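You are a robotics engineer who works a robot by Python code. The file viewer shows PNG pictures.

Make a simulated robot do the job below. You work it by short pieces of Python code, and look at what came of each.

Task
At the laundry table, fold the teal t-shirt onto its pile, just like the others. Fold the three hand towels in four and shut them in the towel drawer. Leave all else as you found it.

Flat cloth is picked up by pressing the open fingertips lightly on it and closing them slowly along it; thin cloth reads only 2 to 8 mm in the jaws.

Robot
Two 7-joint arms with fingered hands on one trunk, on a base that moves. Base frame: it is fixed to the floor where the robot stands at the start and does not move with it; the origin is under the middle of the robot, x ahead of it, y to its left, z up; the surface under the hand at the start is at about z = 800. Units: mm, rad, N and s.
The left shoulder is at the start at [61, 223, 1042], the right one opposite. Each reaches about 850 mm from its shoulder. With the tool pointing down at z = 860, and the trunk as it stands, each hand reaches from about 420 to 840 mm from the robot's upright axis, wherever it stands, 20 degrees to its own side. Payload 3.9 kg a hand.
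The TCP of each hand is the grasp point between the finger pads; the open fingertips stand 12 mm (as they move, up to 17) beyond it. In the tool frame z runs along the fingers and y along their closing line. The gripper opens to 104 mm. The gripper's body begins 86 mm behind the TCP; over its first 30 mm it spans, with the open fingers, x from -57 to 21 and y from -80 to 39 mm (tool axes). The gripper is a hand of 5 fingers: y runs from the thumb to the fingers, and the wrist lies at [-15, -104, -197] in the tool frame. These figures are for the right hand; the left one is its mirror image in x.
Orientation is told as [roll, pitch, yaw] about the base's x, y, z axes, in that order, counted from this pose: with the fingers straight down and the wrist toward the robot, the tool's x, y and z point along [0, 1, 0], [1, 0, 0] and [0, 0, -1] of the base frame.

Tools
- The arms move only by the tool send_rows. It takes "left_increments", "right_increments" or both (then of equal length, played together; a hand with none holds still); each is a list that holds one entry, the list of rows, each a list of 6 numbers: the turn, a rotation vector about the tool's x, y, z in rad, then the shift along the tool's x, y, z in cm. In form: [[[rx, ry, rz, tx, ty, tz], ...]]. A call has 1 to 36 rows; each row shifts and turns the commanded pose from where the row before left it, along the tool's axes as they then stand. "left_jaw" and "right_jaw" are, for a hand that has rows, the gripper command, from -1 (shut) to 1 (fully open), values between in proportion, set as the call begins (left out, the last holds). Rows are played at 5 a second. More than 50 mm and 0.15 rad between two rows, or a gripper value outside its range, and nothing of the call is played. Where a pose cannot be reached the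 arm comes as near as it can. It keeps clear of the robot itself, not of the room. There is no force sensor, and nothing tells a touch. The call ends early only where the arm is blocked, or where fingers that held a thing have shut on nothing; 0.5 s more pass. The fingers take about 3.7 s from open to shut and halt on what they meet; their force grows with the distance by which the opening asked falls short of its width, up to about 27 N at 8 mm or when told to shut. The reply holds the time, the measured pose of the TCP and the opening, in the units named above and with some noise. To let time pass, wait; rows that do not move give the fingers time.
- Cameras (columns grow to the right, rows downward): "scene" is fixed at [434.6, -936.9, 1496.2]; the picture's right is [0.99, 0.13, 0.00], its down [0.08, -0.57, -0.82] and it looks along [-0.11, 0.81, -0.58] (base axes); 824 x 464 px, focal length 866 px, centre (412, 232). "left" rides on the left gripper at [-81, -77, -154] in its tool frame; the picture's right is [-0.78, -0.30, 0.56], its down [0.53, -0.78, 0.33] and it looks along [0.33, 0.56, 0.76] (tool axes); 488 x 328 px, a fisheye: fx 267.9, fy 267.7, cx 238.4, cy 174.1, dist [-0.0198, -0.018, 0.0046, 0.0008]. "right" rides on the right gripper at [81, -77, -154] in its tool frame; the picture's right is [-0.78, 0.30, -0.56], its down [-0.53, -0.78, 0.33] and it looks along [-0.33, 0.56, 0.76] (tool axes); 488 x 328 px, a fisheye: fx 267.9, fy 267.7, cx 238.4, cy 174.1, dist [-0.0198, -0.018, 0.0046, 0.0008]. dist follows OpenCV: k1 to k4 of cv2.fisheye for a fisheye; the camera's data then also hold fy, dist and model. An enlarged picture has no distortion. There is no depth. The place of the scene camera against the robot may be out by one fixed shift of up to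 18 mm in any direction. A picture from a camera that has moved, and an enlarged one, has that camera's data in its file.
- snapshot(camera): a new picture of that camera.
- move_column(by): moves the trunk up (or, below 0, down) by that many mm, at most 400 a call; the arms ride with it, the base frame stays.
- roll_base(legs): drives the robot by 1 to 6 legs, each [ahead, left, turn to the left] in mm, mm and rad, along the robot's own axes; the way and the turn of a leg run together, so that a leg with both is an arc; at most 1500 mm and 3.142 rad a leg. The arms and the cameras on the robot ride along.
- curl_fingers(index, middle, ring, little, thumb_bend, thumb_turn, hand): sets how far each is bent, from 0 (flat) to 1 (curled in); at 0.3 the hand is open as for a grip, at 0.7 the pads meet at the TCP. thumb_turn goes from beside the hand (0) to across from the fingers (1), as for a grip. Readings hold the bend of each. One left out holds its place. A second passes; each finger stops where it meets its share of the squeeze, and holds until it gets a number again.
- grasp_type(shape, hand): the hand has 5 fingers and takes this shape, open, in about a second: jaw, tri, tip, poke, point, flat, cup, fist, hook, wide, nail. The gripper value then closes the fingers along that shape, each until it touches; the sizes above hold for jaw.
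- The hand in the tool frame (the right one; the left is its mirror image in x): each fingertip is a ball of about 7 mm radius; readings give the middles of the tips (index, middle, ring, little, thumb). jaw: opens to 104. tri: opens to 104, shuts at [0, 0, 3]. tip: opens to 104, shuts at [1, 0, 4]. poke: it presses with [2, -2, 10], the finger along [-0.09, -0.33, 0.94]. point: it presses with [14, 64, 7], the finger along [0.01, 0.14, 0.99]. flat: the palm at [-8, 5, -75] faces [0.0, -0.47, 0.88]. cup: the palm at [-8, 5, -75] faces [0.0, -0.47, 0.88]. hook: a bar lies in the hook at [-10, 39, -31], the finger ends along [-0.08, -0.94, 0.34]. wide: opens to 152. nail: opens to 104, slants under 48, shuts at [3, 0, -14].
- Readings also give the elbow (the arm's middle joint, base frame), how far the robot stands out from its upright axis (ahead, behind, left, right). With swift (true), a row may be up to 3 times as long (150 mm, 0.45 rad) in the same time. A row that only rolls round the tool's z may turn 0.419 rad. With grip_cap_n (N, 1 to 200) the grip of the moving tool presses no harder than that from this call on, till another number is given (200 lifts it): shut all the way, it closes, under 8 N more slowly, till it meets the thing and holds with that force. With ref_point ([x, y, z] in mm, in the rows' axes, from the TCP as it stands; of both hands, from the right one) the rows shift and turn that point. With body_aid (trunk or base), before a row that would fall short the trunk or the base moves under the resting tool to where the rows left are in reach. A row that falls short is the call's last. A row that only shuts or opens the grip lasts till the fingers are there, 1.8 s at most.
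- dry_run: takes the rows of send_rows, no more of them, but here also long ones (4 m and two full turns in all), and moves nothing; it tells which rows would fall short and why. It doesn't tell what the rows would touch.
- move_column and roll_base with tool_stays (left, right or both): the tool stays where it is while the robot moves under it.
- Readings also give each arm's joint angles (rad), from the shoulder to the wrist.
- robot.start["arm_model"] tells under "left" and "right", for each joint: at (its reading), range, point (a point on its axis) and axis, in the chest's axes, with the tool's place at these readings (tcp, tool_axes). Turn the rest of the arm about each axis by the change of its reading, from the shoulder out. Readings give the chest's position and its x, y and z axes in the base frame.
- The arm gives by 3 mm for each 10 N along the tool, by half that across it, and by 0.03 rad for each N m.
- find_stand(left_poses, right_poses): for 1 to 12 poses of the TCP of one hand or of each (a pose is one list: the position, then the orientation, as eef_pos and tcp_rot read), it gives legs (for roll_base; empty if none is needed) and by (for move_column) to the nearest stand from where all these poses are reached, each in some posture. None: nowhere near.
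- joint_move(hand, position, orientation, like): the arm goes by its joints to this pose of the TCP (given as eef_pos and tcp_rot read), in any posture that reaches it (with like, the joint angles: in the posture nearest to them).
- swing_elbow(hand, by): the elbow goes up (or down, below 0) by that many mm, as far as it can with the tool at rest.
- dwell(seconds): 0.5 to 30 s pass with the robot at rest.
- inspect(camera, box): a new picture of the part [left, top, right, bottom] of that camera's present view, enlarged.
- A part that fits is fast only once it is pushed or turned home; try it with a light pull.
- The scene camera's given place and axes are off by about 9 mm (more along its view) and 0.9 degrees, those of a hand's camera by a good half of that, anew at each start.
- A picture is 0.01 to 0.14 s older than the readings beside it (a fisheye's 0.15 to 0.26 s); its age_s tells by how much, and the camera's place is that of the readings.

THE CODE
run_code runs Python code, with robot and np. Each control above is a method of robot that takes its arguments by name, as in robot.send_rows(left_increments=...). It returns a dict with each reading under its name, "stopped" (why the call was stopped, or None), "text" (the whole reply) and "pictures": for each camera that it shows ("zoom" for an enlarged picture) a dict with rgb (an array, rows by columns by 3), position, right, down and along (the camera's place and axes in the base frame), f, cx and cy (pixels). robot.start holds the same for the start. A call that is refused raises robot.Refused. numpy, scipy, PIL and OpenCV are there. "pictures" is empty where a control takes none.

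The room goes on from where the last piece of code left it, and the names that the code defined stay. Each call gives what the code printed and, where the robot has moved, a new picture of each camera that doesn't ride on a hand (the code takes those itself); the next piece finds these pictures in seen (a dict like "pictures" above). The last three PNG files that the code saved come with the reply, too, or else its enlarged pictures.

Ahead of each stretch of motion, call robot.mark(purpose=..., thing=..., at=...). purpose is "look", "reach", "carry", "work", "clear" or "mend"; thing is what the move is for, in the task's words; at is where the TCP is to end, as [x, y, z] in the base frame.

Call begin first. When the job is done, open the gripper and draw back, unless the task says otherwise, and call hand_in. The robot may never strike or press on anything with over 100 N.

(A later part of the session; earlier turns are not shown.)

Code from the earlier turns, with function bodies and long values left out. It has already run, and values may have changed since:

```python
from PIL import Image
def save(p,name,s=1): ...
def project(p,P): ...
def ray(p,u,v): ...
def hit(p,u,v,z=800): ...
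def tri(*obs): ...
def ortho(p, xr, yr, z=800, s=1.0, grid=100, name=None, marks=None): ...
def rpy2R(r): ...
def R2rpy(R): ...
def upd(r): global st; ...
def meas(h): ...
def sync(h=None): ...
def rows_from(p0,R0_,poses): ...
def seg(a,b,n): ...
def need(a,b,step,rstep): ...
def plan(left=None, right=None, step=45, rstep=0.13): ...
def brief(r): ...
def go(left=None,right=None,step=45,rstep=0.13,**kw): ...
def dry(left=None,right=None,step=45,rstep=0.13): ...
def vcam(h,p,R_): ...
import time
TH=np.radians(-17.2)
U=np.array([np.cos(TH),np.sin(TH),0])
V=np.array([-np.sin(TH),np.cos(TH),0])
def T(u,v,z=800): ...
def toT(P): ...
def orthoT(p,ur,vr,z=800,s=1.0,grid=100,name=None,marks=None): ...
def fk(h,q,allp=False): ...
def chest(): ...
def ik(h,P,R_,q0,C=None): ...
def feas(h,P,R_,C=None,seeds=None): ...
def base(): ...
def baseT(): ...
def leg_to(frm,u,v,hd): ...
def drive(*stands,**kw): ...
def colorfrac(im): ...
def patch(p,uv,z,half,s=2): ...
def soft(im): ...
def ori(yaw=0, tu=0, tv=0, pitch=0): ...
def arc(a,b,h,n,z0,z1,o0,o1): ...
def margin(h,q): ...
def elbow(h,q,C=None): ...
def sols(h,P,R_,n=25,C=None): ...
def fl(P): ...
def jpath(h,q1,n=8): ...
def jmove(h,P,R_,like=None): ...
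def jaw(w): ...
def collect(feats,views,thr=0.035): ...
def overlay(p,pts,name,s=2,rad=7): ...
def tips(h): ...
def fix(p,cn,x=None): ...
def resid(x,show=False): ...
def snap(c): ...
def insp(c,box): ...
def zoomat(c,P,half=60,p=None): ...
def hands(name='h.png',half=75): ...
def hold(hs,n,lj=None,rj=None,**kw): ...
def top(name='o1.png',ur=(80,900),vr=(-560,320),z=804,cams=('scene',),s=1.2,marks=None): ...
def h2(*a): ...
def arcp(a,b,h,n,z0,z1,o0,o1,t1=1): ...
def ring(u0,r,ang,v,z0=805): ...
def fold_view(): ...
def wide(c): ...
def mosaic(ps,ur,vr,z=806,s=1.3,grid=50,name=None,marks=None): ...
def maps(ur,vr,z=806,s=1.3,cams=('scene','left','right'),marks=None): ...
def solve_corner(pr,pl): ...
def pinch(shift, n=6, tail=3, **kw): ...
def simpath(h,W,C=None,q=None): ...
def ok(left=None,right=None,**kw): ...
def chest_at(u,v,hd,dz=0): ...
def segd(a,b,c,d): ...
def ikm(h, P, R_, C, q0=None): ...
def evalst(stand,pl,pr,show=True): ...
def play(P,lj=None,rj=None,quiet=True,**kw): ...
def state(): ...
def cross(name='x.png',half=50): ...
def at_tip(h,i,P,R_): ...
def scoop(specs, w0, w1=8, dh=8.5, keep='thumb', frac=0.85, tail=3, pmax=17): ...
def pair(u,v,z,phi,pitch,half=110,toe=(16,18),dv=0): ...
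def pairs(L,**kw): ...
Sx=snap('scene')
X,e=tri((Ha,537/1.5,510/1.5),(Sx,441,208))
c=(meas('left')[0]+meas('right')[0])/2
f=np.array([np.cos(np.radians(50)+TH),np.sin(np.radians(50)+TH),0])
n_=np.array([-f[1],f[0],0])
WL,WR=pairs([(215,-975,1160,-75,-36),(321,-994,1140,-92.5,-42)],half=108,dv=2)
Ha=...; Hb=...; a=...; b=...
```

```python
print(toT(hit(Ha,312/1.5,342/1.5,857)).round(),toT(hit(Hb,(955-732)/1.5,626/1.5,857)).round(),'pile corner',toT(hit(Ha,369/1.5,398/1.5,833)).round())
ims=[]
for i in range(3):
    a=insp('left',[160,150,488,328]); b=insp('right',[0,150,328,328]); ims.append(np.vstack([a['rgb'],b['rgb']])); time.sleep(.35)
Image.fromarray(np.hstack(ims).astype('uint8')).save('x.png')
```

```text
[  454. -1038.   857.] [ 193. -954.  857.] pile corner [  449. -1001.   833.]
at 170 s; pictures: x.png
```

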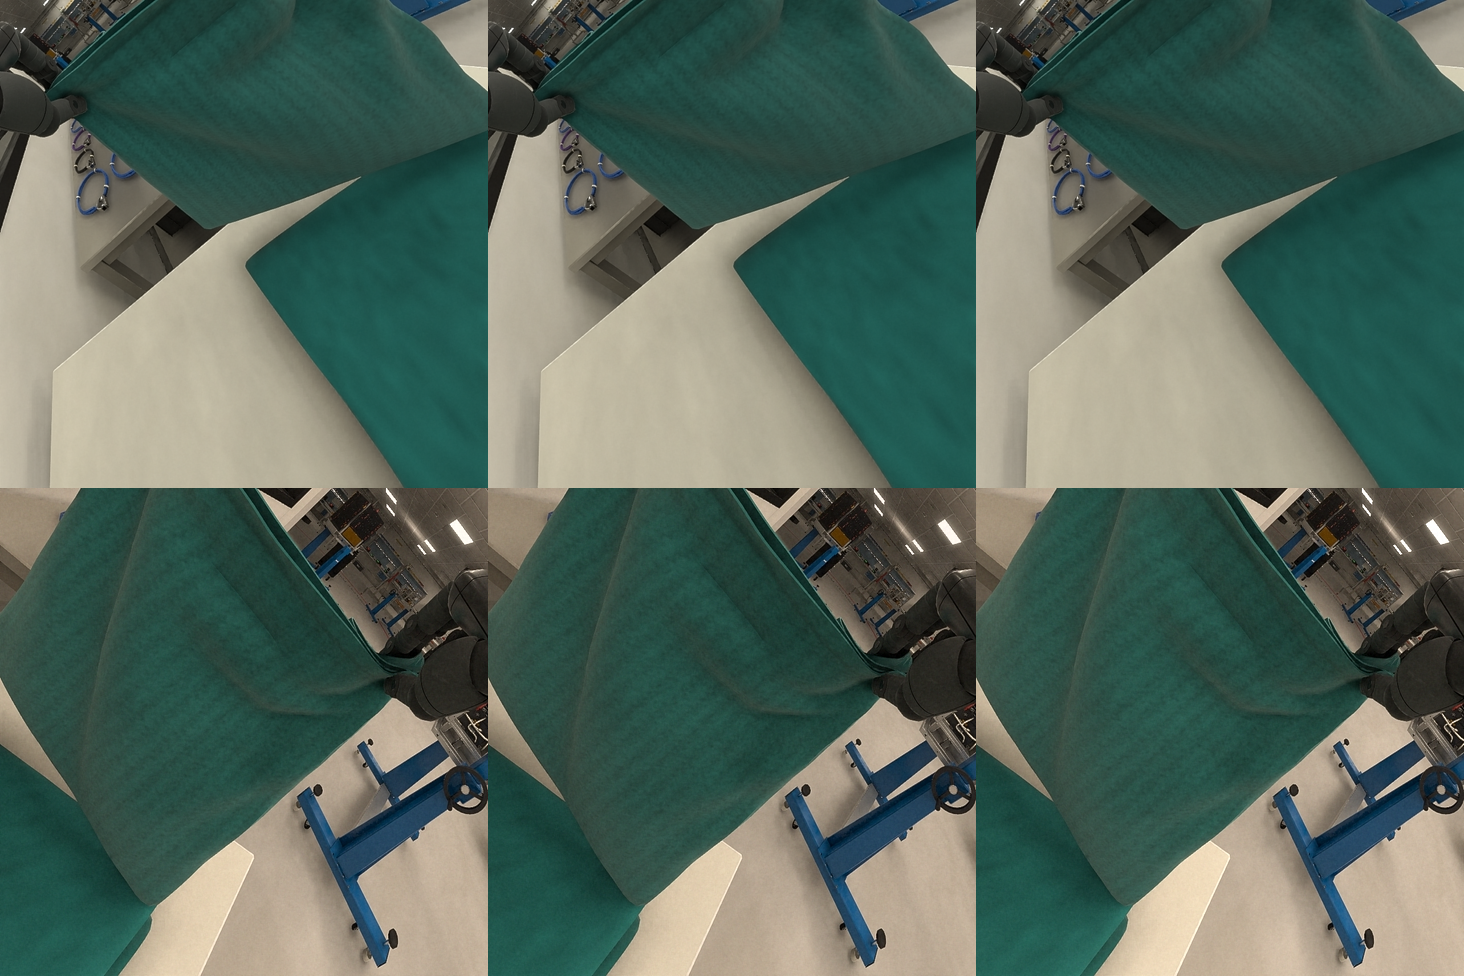

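```python
WL,WR=pairs([(319,-1000,1128,-78,-42),(319,-997,1108,-78,-42),(320,-975,1085,-80,-43),(323,-930,1050,-85,-45),(326,-880,1012,-89,-47)],half=108,dv=2)
stp=[14,10,16,22,25]
if ok(WL,WR,step=stp):
    go(left=WL,right=WR,step=stp); state(); time.sleep(.5)
    a=insp('left',[160,150,488,328]); b=insp('right',[0,150,328,328])
    Image.fromarray(np.hstack([a['rgb'],b['rgb']]).astype('uint8')).resize((1464,732),Image.LANCZOS).save('x.png'); Ha,Hb=a,b
```

```text
left [434.4, -876.9, 1011.4] cmd [433.9, -876.1, 1012.0] w 0.0 gap i/m 17.9 19.0 elbow [487.0, -362.0, 1070.0] q [2.0, 1.22, -1.77, 1.75, 1.83, -0.14, -0.38]
right [218.8, -884.8, 1011.6] cmd [218.1, -883.9, 1012.0] w 0.0 gap i/m 20.7 20.7 elbow [-98.0, -795.0, 1168.0] q [2.16, -0.06, -1.83, 1.72, 0.6, -1.79, 1.71]
at 175 s; pictures: scene, x.png
```

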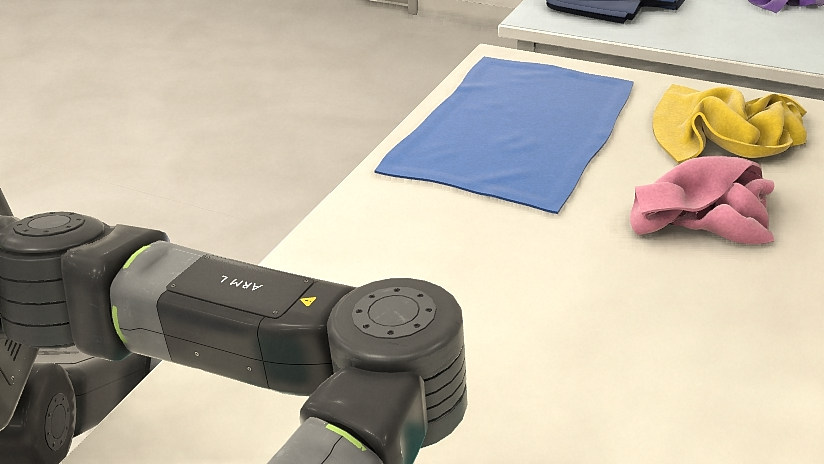

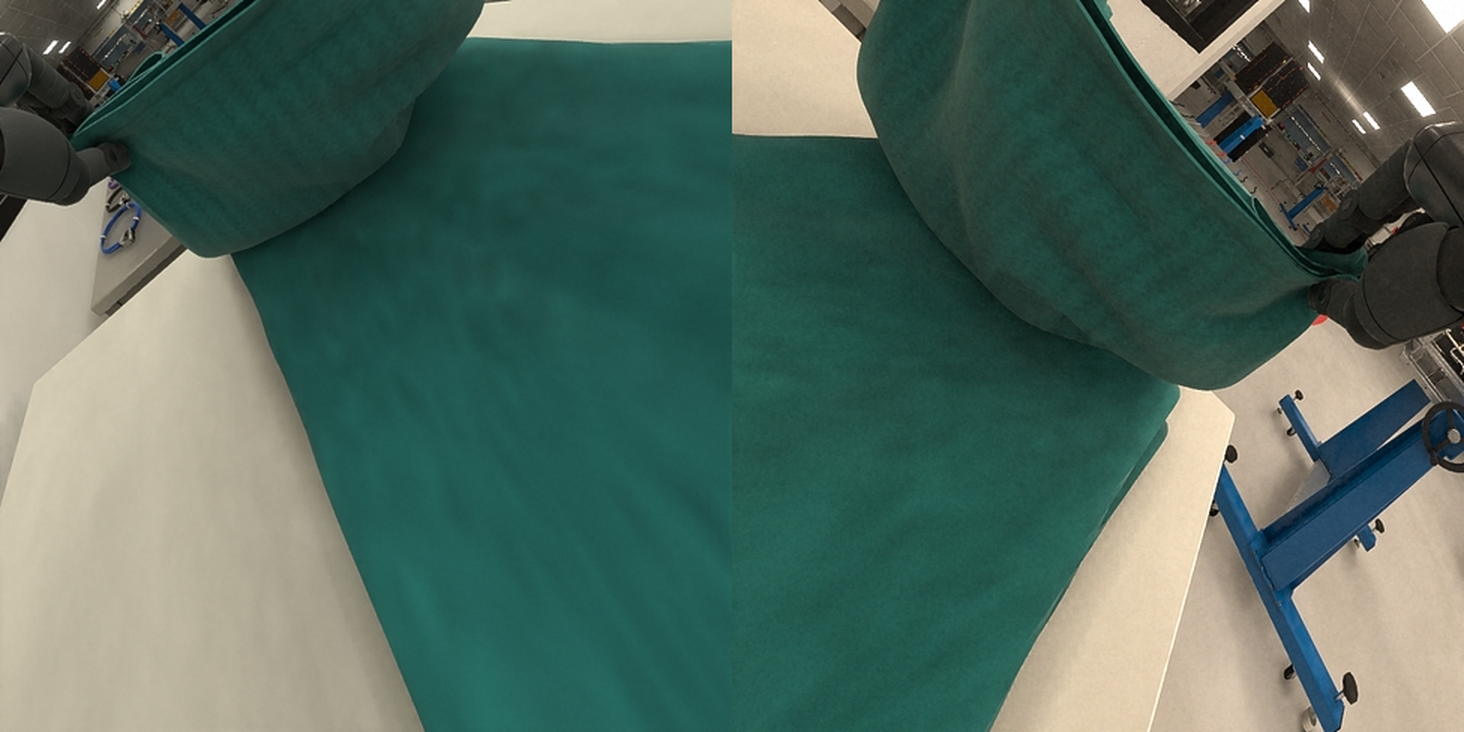

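```python
print(Ha['position']@np.array([U,V,[0,0,1]]).T,Hb['position']@np.array([U,V,[0,0,1]]).T)
ims=[np.array(mosaic(wide(c)[::-1],(100,560),(-1120,-720),z=834,s=1.8,grid=50)) for c in('left','right')]
Image.fromarray(np.hstack(ims)).save('o1.png')
```

```text
[ 377.88136065 -700.51495688 1041.71855756] [ 267.10534315 -701.40304054 1042.48731224]
at 175 s; pictures: o1.png
```

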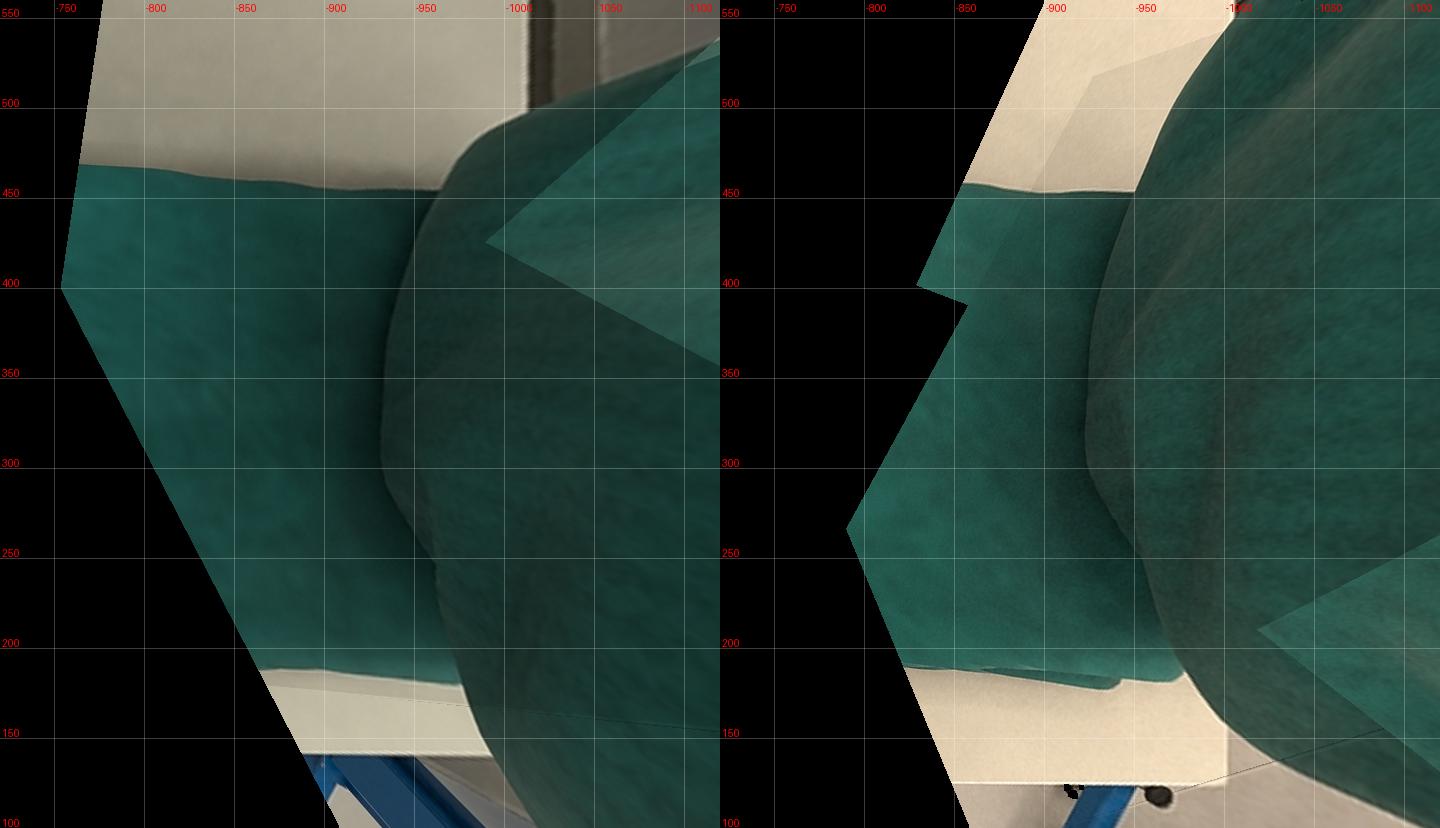

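```python
WL,WR=pairs([(328,-830,975,-91,-48)],half=108,dv=2)
g=ok(WL,WR,step=22); print(g)
for s in((-72,-130,-68),(-72,-150,-70)):
    evalst(s,WL[0],WR[0]); evalst(s,*pair(332,-715,880,-92.5,-55,half=108))
if g:
    go(left=WL,right=WR,step=22); state()
    drive((-72,-140,-68),tool_stays='both'); state()
    WL,WR=pairs([(330,-780,930,-92,-51),(332,-740,895,-92.5,-54),(333,-722,880,-92.5,-55)],half=108,dv=2)
    print(ok(WL,WR,step=20)); simpath('right',WR); simpath('left',WL)
```

```text
True
(-72, -130, -68) l e0 m0.40(j5) q4 0.63 elb[391, -332, 1017] r e0 m0.42(j2) q4 1.11 elb[-121, -567, 1059] gap 106
(-72, -130, -68) l e0 m0.57(j3) q4 1.22 elb[461, -227, 1032] r e1 m0.30(j6) q4 1.38 elb[-98, -553, 1001] gap 106
(-72, -150, -70) l e0 m0.46(j5) q4 0.88 elb[422, -324, 1013] r e0 m0.38(j2) q4 1.14 elb[-123, -580, 1059] gap 106
(-72, -150, -70) l e0 m0.74(j3) q4 1.34 elb[473, -220, 1017] r e0 m0.29(j6) q4 1.39 elb[-104, -560, 965] gap 106
left [436.6, -830.2, 974.8] cmd [436.0, -829.9, 975.0] w 0.0 gap i/m 18.5 19.7 elbow [485.0, -316.0, 1034.0] q [1.61, 1.37, -1.43, 1.85, 2.26, -0.16, -0.93]
right [221.2, -830.3, 974.7] cmd [220.0, -830.1, 975.0] w 0.0 gap i/m 20.7 20.7 elbow [-60.0, -786.0, 1129.0] q [2.04, -0.18, -1.81, 1.75, 0.53, -2.01, 1.76]
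legs [[-2.3263e+02  9.0280e+01 -1.0000e-02]] -> baseT [ -76.9 -142.9  -68.1] stopped None
left [435.7, -832.6, 975.6] cmd [435.7, -832.6, 975.6] w 0.0 gap i/m 18.6 19.4 elbow [404.0, -327.0, 1006.0] q [1.6, 0.53, -1.16, 0.77, 2.28, -0.44, -1.25]
right [220.5, -831.2, 975.1] cmd [220.5, -831.2, 975.1] w 0.0 gap i/m 20.7 20.7 elbow [-116.0, -570.0, 1105.0] q [1.96, -0.02, -1.94, 1.16, 0.39, -1.29, 1.56]
True
right [ 222. -778.  930.] err 0.0 0.0 q [ 1.9  -0.05 -1.99  1.31  0.31 -1.49  1.69] elbow [-102. -569. 1085.] wrist [ 183. -564.  980.]
right [ 224. -737.  895.] err 0.0 0.0 q [ 1.84 -0.11 -2.05  1.37  0.24 -1.64  1.77] elbow [ -84. -561. 1064.] wrist [ 187. -520.  934.]
right [ 225. -719.  880.] err 0.0 0.0 q [ 1.81 -0.14 -2.07  1.39  0.22 -1.7   1.8 ] elbow [ -76. -557. 1054.] wrist [ 188. -502.  916.]
left [ 438. -782.  930.] err 0.0 0.0 q [ 1.38  0.7  -1.05  1.06  2.33 -0.35 -1.35] elbow [ 435. -272.  957.] wrist [ 489. -570.  979.]
left [ 440. -743.  895.] err 0.0 0.0 q [ 1.15  0.77 -0.85  1.21  2.39 -0.34 -1.52] elbow [ 439. -231.  915.] wrist [ 493. -529.  933.]
left [ 441. -725.  880.] err 0.0 0.0 q [ 1.05  0.79 -0.77  1.26  2.42 -0.34 -1.59] elbow [ 438. -213.  898.] wrist [ 494. -510.  914.]
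at 182 s; pictures: scene
```

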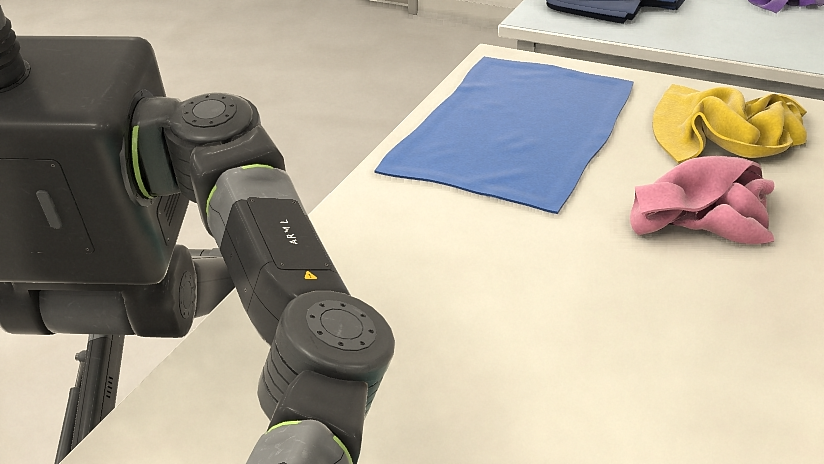

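```python
go(left=WL,right=WR,step=20); state(); hands(half=150)
ims=[np.array(mosaic(wide(c)[::-1],(100,560),(-900,-560),z=834,s=2,grid=50)) for c in('left','right')]
Image.fromarray(np.hstack(ims)).save('o1.png')
```

```text
left [440.7, -724.2, 878.9] cmd [441.0, -724.7, 880.0] w 0.0 gap i/m 18.9 20.2 elbow [435.0, -210.0, 900.0] q [1.04, 0.79, -0.77, 1.27, 2.42, -0.34, -1.59]
right [224.9, -718.7, 880.3] cmd [225.0, -719.3, 880.0] w 0.0 gap i/m 20.7 20.7 elbow [-104.0, -563.0, 982.0] q [1.57, -0.05, -1.75, 1.39, -0.13, -1.71, 1.52]
at 186 s; pictures: scene, h.png, o1.png
```

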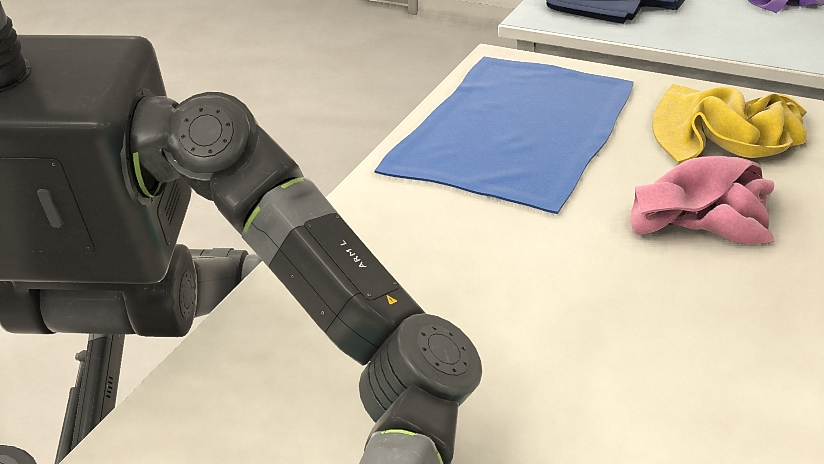

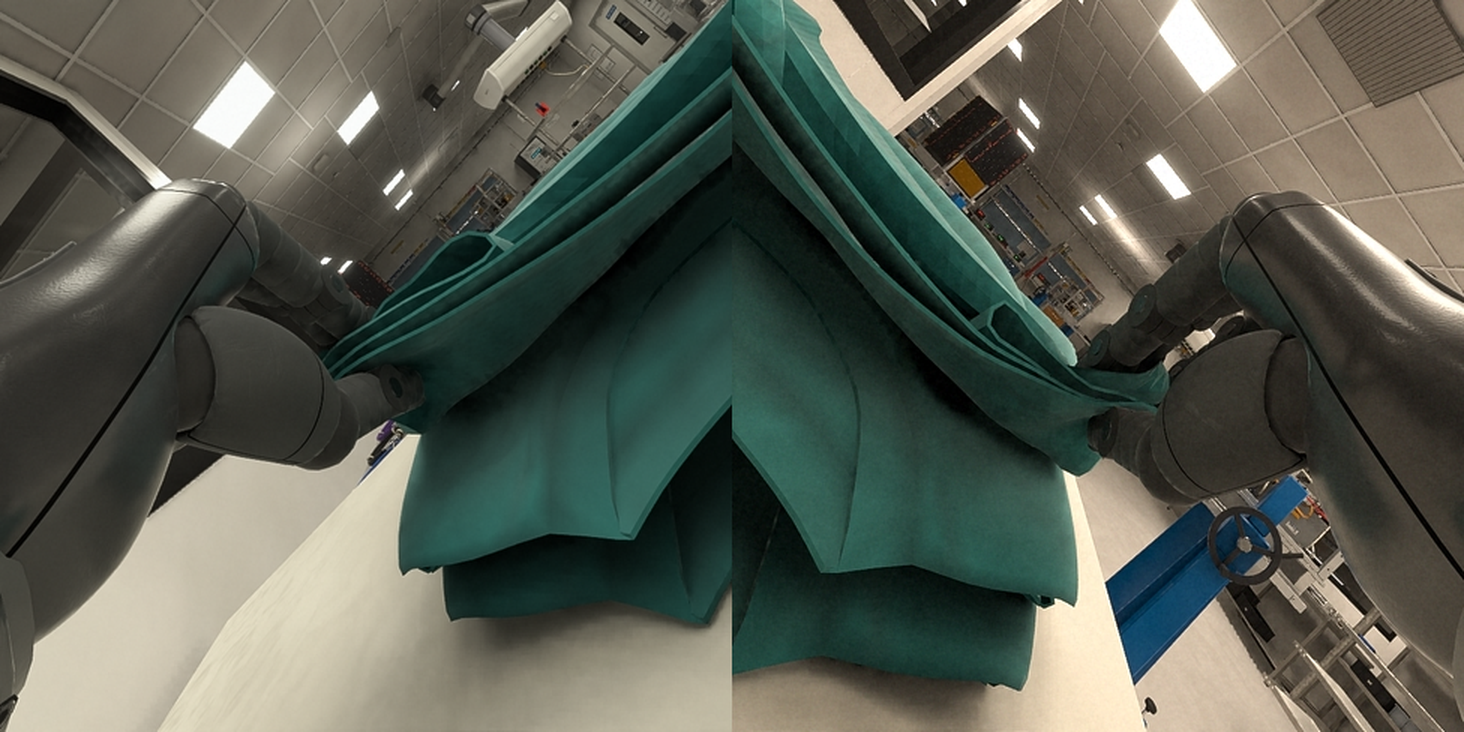

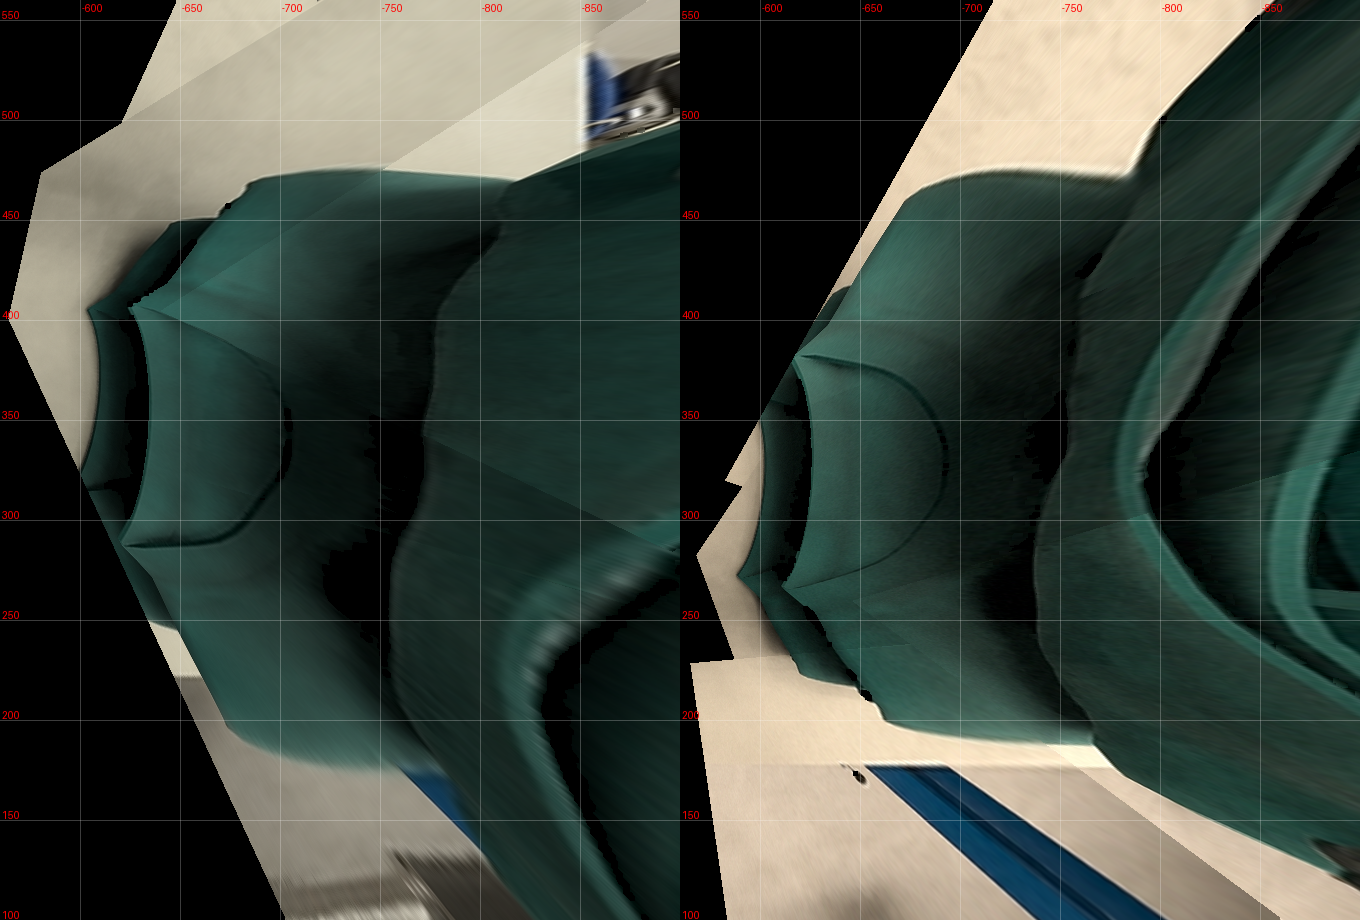

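```python
import inspect as I_
print(state())
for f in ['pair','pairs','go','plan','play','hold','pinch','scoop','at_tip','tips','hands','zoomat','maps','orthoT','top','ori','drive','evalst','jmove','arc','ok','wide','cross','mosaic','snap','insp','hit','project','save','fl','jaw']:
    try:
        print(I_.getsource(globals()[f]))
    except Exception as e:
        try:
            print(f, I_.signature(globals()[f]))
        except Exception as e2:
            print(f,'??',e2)
```

```text
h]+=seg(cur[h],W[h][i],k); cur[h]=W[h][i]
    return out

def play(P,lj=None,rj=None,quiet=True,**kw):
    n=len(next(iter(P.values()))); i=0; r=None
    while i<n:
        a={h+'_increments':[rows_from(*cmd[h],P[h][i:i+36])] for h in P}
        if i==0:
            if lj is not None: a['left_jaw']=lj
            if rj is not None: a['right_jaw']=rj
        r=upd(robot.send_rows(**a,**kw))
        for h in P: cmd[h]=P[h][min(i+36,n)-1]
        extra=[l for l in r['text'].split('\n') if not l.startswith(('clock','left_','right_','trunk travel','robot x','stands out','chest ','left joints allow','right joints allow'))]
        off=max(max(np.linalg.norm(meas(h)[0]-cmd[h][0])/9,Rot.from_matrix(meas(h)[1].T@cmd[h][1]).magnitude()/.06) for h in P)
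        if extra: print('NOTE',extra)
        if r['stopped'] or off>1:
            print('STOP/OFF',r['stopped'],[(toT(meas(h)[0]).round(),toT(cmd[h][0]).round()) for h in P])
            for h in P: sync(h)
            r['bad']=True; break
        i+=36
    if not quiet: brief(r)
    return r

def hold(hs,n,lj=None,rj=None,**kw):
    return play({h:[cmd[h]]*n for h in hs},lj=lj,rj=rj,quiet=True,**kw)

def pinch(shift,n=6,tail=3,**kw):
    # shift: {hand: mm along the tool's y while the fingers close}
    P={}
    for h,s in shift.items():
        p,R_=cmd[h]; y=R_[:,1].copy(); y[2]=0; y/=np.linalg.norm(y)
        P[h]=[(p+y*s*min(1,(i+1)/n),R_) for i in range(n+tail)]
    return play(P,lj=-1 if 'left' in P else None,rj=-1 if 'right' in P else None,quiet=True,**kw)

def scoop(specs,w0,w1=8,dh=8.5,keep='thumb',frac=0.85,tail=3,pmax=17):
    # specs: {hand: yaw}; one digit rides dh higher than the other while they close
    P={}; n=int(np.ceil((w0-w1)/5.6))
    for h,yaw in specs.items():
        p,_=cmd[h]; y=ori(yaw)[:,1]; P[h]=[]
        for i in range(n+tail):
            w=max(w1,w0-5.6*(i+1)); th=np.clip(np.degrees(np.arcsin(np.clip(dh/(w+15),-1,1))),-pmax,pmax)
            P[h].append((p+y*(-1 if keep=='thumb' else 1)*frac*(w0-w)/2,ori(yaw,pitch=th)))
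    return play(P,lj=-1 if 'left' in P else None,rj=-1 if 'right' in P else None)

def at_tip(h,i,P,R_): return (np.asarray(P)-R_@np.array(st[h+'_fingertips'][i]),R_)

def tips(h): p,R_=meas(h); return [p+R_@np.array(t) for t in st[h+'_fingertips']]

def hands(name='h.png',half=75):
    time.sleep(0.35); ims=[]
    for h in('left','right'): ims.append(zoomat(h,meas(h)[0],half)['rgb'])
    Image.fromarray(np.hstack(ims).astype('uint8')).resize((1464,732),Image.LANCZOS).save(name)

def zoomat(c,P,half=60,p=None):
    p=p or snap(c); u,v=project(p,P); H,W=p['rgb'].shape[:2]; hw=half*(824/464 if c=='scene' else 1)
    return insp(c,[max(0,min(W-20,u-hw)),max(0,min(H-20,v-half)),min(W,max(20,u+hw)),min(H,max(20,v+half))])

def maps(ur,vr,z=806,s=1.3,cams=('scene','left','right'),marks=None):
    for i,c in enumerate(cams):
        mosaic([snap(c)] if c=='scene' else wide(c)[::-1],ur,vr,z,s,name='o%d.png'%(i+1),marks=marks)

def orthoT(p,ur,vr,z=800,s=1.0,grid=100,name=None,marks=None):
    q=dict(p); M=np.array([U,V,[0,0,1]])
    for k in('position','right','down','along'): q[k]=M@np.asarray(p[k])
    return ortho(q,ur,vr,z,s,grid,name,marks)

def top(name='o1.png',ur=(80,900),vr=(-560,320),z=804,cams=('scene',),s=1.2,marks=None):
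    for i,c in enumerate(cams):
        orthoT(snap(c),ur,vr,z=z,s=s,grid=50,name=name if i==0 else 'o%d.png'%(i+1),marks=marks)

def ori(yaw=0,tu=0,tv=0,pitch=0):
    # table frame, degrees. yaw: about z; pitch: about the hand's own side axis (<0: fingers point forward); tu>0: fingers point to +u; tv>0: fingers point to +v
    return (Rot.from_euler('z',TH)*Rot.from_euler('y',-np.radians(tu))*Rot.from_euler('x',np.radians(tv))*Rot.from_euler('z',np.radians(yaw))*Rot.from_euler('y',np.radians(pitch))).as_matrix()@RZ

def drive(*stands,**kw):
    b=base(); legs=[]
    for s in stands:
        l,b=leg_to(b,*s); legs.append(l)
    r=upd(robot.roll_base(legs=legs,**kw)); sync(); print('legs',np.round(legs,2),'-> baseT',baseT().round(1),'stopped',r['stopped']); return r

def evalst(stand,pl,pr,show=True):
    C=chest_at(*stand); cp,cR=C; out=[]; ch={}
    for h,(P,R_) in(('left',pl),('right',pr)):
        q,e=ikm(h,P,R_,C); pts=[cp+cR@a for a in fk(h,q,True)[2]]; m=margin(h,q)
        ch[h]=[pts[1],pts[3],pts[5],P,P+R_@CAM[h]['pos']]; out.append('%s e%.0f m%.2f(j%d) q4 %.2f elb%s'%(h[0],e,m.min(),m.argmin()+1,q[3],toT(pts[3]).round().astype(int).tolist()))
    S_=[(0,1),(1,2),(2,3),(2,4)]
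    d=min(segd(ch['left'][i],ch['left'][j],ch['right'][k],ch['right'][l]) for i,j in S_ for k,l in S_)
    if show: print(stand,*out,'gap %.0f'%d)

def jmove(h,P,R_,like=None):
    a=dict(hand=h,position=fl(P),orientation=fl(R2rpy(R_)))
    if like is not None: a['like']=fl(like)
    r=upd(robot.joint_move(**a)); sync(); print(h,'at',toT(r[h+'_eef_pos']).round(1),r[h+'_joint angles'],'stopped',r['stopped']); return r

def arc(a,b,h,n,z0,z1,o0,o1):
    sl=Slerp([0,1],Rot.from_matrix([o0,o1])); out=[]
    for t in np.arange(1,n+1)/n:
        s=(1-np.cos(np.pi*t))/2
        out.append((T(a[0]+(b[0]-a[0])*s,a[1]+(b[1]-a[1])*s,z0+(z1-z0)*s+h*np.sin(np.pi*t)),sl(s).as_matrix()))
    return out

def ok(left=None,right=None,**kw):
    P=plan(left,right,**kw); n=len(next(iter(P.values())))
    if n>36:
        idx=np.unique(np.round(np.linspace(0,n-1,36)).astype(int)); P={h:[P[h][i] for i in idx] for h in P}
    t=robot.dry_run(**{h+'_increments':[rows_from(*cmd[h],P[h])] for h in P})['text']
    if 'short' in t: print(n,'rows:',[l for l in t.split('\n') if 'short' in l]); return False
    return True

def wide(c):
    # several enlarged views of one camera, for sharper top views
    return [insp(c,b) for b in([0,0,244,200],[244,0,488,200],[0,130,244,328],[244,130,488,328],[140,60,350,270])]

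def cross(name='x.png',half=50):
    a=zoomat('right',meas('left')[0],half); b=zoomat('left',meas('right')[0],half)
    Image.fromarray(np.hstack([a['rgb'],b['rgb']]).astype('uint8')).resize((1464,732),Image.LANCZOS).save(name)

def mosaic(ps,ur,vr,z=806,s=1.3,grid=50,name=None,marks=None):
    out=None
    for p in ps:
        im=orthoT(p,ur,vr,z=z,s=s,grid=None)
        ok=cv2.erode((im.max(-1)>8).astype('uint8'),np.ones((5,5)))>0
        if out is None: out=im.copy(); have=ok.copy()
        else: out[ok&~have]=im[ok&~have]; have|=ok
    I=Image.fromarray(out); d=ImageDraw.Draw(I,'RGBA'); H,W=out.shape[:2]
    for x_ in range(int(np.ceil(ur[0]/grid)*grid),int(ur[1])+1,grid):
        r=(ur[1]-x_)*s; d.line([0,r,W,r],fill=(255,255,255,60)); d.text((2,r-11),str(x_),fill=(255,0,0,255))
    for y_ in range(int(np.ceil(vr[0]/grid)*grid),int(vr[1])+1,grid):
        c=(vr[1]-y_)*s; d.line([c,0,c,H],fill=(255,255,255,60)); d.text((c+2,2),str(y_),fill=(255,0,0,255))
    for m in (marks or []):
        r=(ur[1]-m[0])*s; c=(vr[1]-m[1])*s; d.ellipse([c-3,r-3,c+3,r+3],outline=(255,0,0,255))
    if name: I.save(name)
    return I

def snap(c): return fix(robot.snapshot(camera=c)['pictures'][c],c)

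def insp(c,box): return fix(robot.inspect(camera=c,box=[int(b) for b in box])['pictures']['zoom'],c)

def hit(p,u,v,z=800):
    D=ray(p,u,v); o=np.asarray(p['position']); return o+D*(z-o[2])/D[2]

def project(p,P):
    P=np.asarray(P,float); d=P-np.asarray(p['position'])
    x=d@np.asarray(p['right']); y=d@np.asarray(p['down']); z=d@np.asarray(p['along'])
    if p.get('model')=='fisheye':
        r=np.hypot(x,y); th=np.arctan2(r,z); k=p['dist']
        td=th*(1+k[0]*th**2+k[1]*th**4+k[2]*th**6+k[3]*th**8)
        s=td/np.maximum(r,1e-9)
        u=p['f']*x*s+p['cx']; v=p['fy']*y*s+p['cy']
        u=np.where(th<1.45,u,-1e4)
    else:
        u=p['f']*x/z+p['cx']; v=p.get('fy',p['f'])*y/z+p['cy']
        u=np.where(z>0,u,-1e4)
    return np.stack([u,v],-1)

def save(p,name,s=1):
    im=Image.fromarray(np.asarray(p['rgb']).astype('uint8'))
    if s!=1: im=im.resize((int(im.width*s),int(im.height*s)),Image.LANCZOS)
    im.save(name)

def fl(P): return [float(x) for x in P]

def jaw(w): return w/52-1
at 186 s; pictures: none, as the robot has not moved
```

```python
state()
save(snap('left'),'a.png',2); save(snap('right'),'b.png',2); save(snap('scene'),'c.png',1.5)
```

```text
left [440.7, -724.2, 878.9] cmd [441.0, -724.7, 880.0] w 0.0 gap i/m 18.9 20.2 elbow [435.0, -210.0, 900.0] q [1.04, 0.79, -0.77, 1.27, 2.42, -0.34, -1.59]
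right [224.9, -718.7, 880.3] cmd [225.0, -719.3, 880.0] w 0.0 gap i/m 20.7 20.7 elbow [-104.0, -563.0, 982.0] q [1.57, -0.05, -1.75, 1.39, -0.13, -1.71, 1.52]
at 191 s; pictures: a.png, b.png, c.png
```

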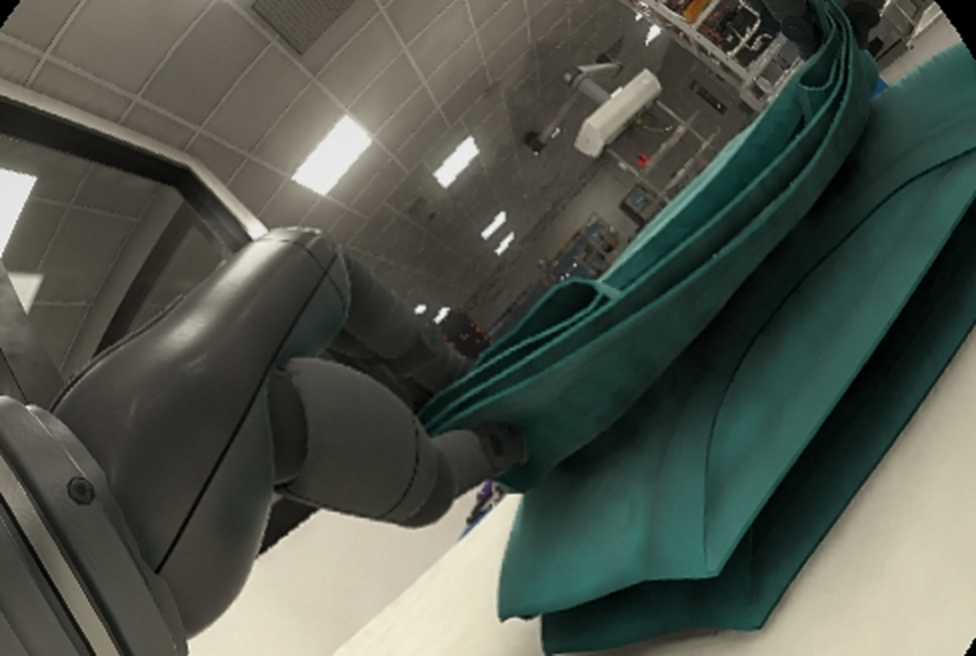

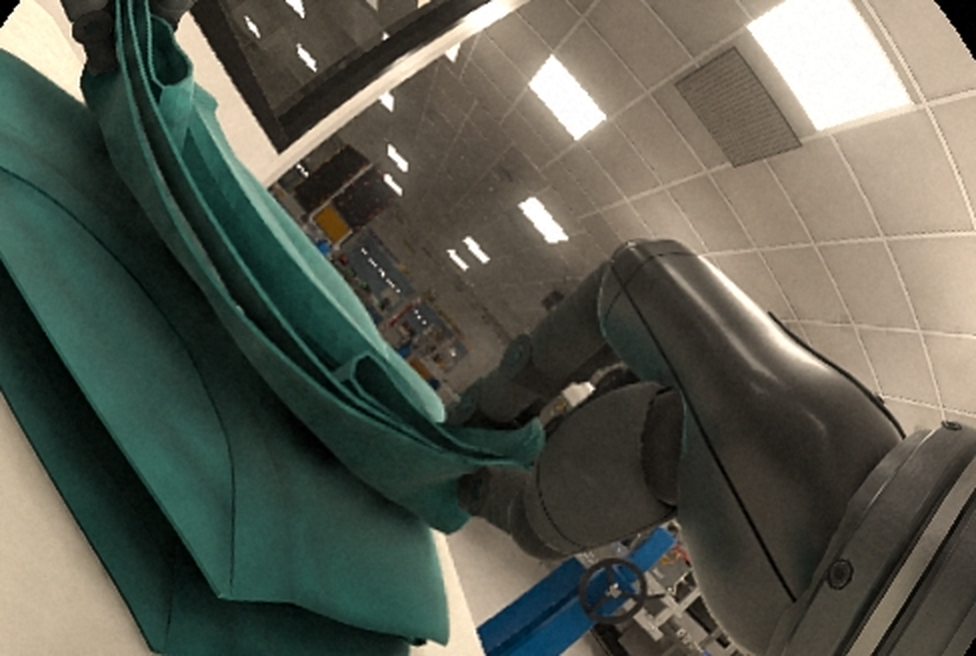

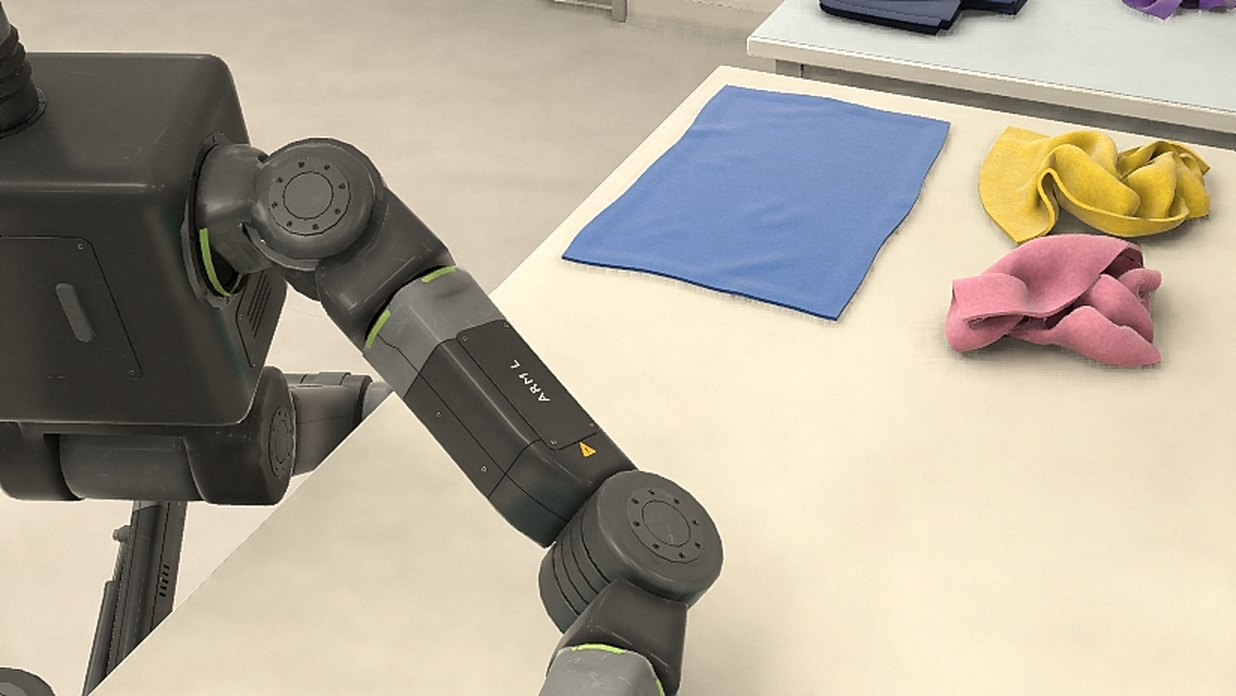

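```python
WL,WR=pairs([(333,-718,877,-92.5,-55),(334,-690,875,-92.5,-55),(335,-640,885,-92.5,-50),(336,-610,960,-92.5,-25)],half=108,dv=2)
print(ok(WL,WR,step=[2,10,18,35]))
```

```text
True
at 194 s; pictures: scene
```

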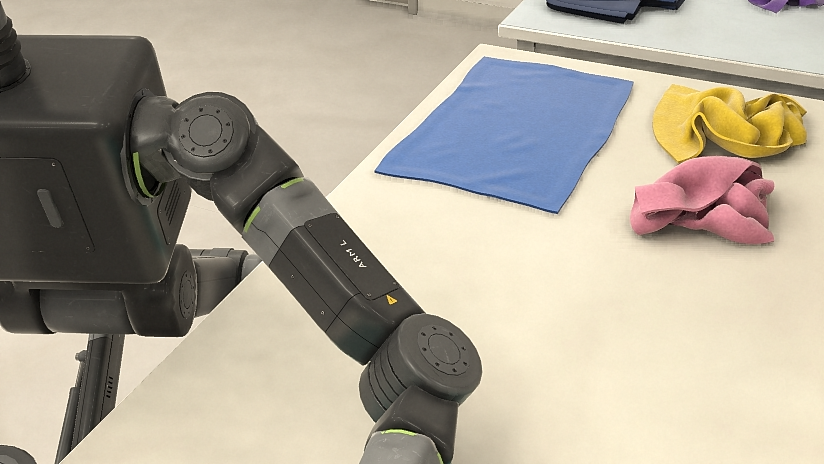

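```python
robot.mark(purpose='clear',thing='teal t-shirt',at=fl(WR[-1][0]))
r=go(WL,WR,step=[1.3,10,18,35],lj=jaw(26),rj=jaw(26))
state(); time.sleep(0.3)
save(snap('left'),'a.png',2); save(snap('right'),'b.png',2)
mosaic(wide('right')[::-1],(120,560),(-1050,-560),z=845,s=1.8,name='c.png')
```

```text
left [441.9, -612.8, 959.4] cmd [444.0, -612.7, 960.0] w 24.7 gap i/m 42.7 43.2 elbow [483.0, -145.0, 1044.0] q [1.73, 1.16, -1.37, 1.59, 1.81, -0.71, -0.41]
right [227.3, -608.1, 960.3] cmd [228.0, -607.3, 960.0] w 23.9 gap i/m 41.5 42.4 elbow [-81.0, -556.0, 1016.0] q [1.65, -0.13, -1.29, 1.58, 0.32, -1.98, 1.31]
at 198 s; pictures: scene, a.png, b.png, c.png
```

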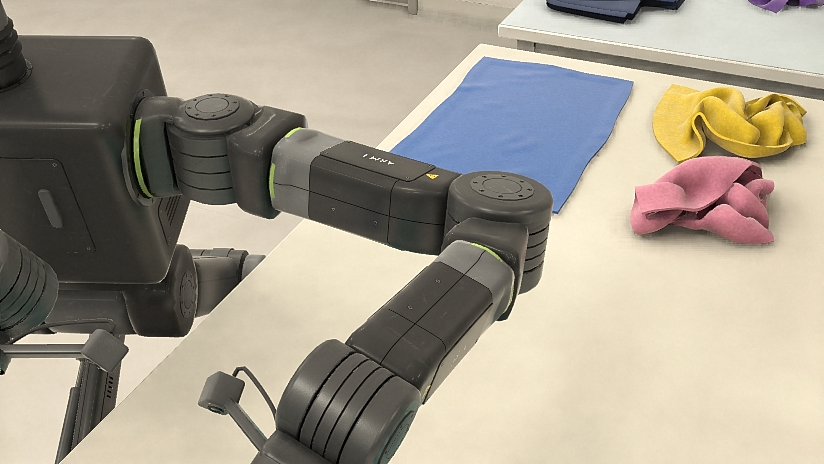

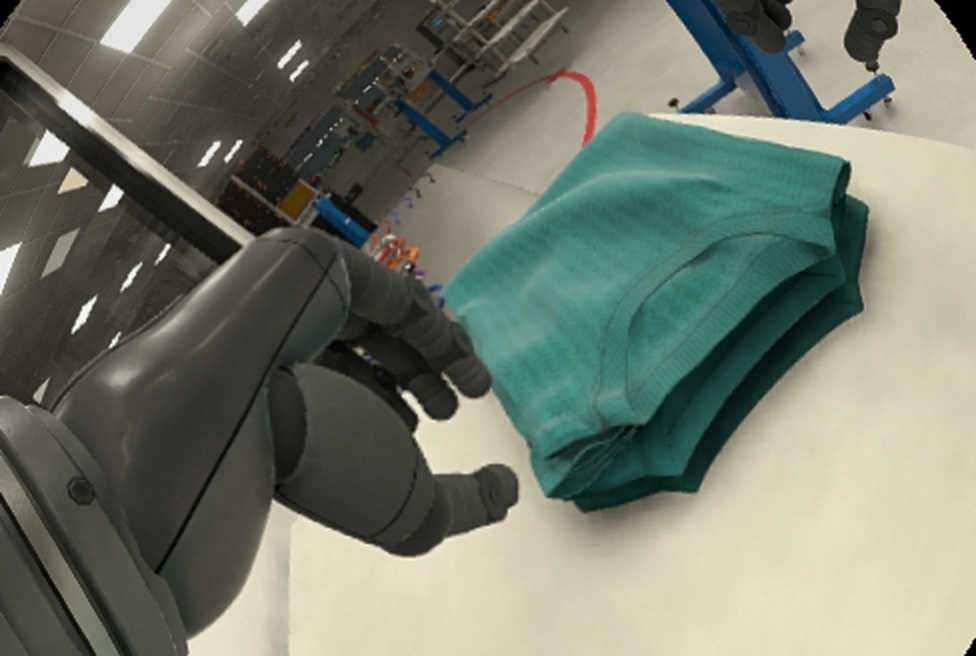

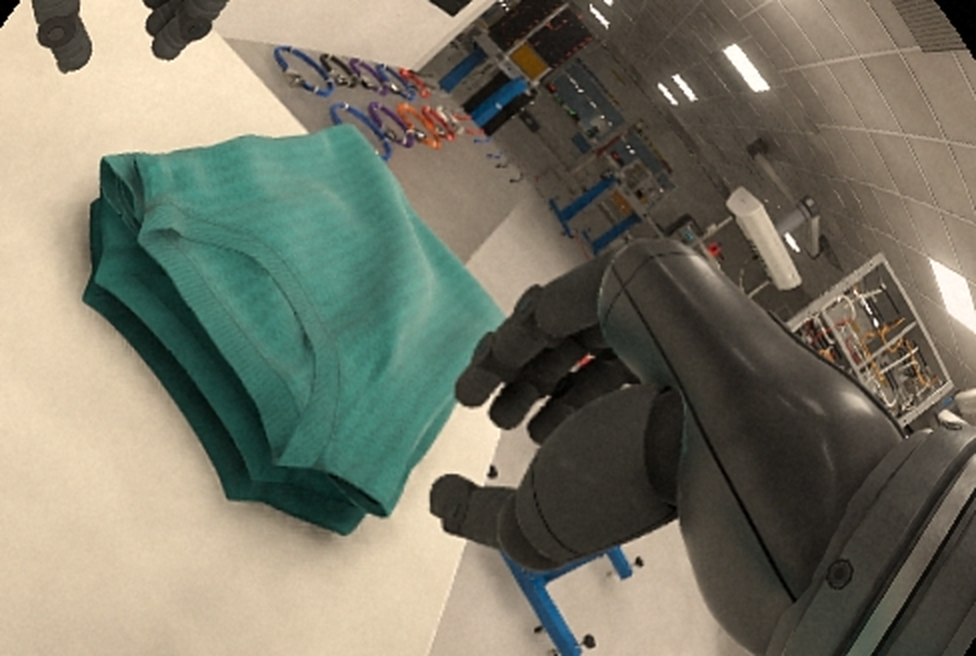

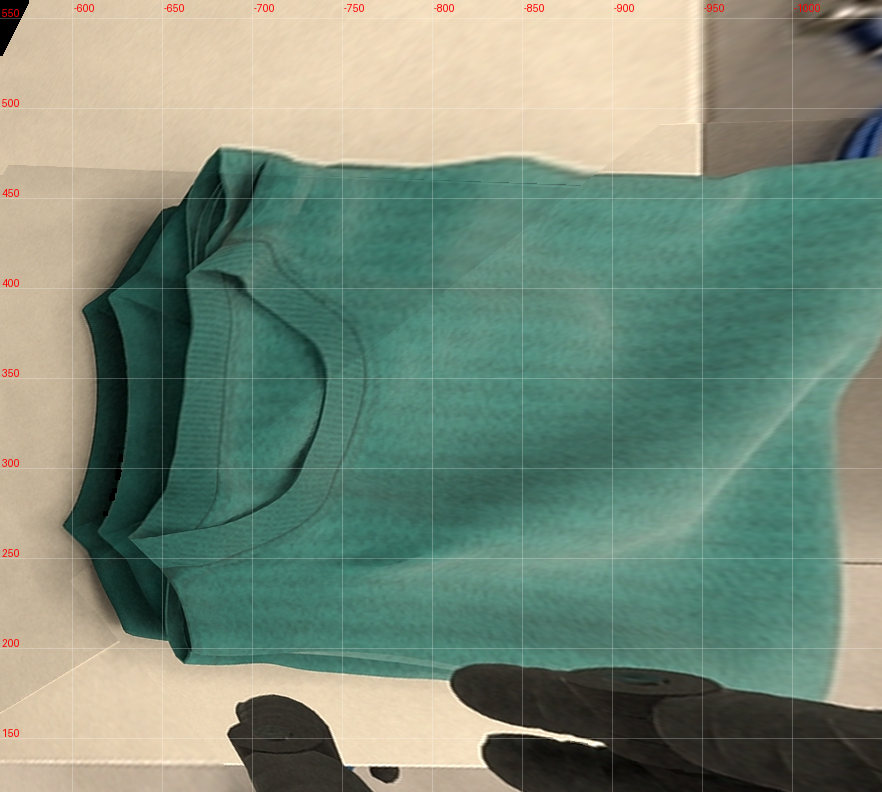

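```python
pl=zoomat('left',T(325,-790,850),115); pr=zoomat('right',T(325,-790,850),115)
save(pl,'a.png',1.3); save(pr,'b.png',1.3); print(pl['rgb'].shape,pr['rgb'].shape)
print(toT(pl['position']),toT(pr['position']))
```

```text
(488, 488, 3) (488, 488, 3)
[ 395.88468819 -456.792526   1054.55982602] [ 285.05408343 -452.61805989 1056.07214833]
at 198 s; pictures: a.png, b.png
```

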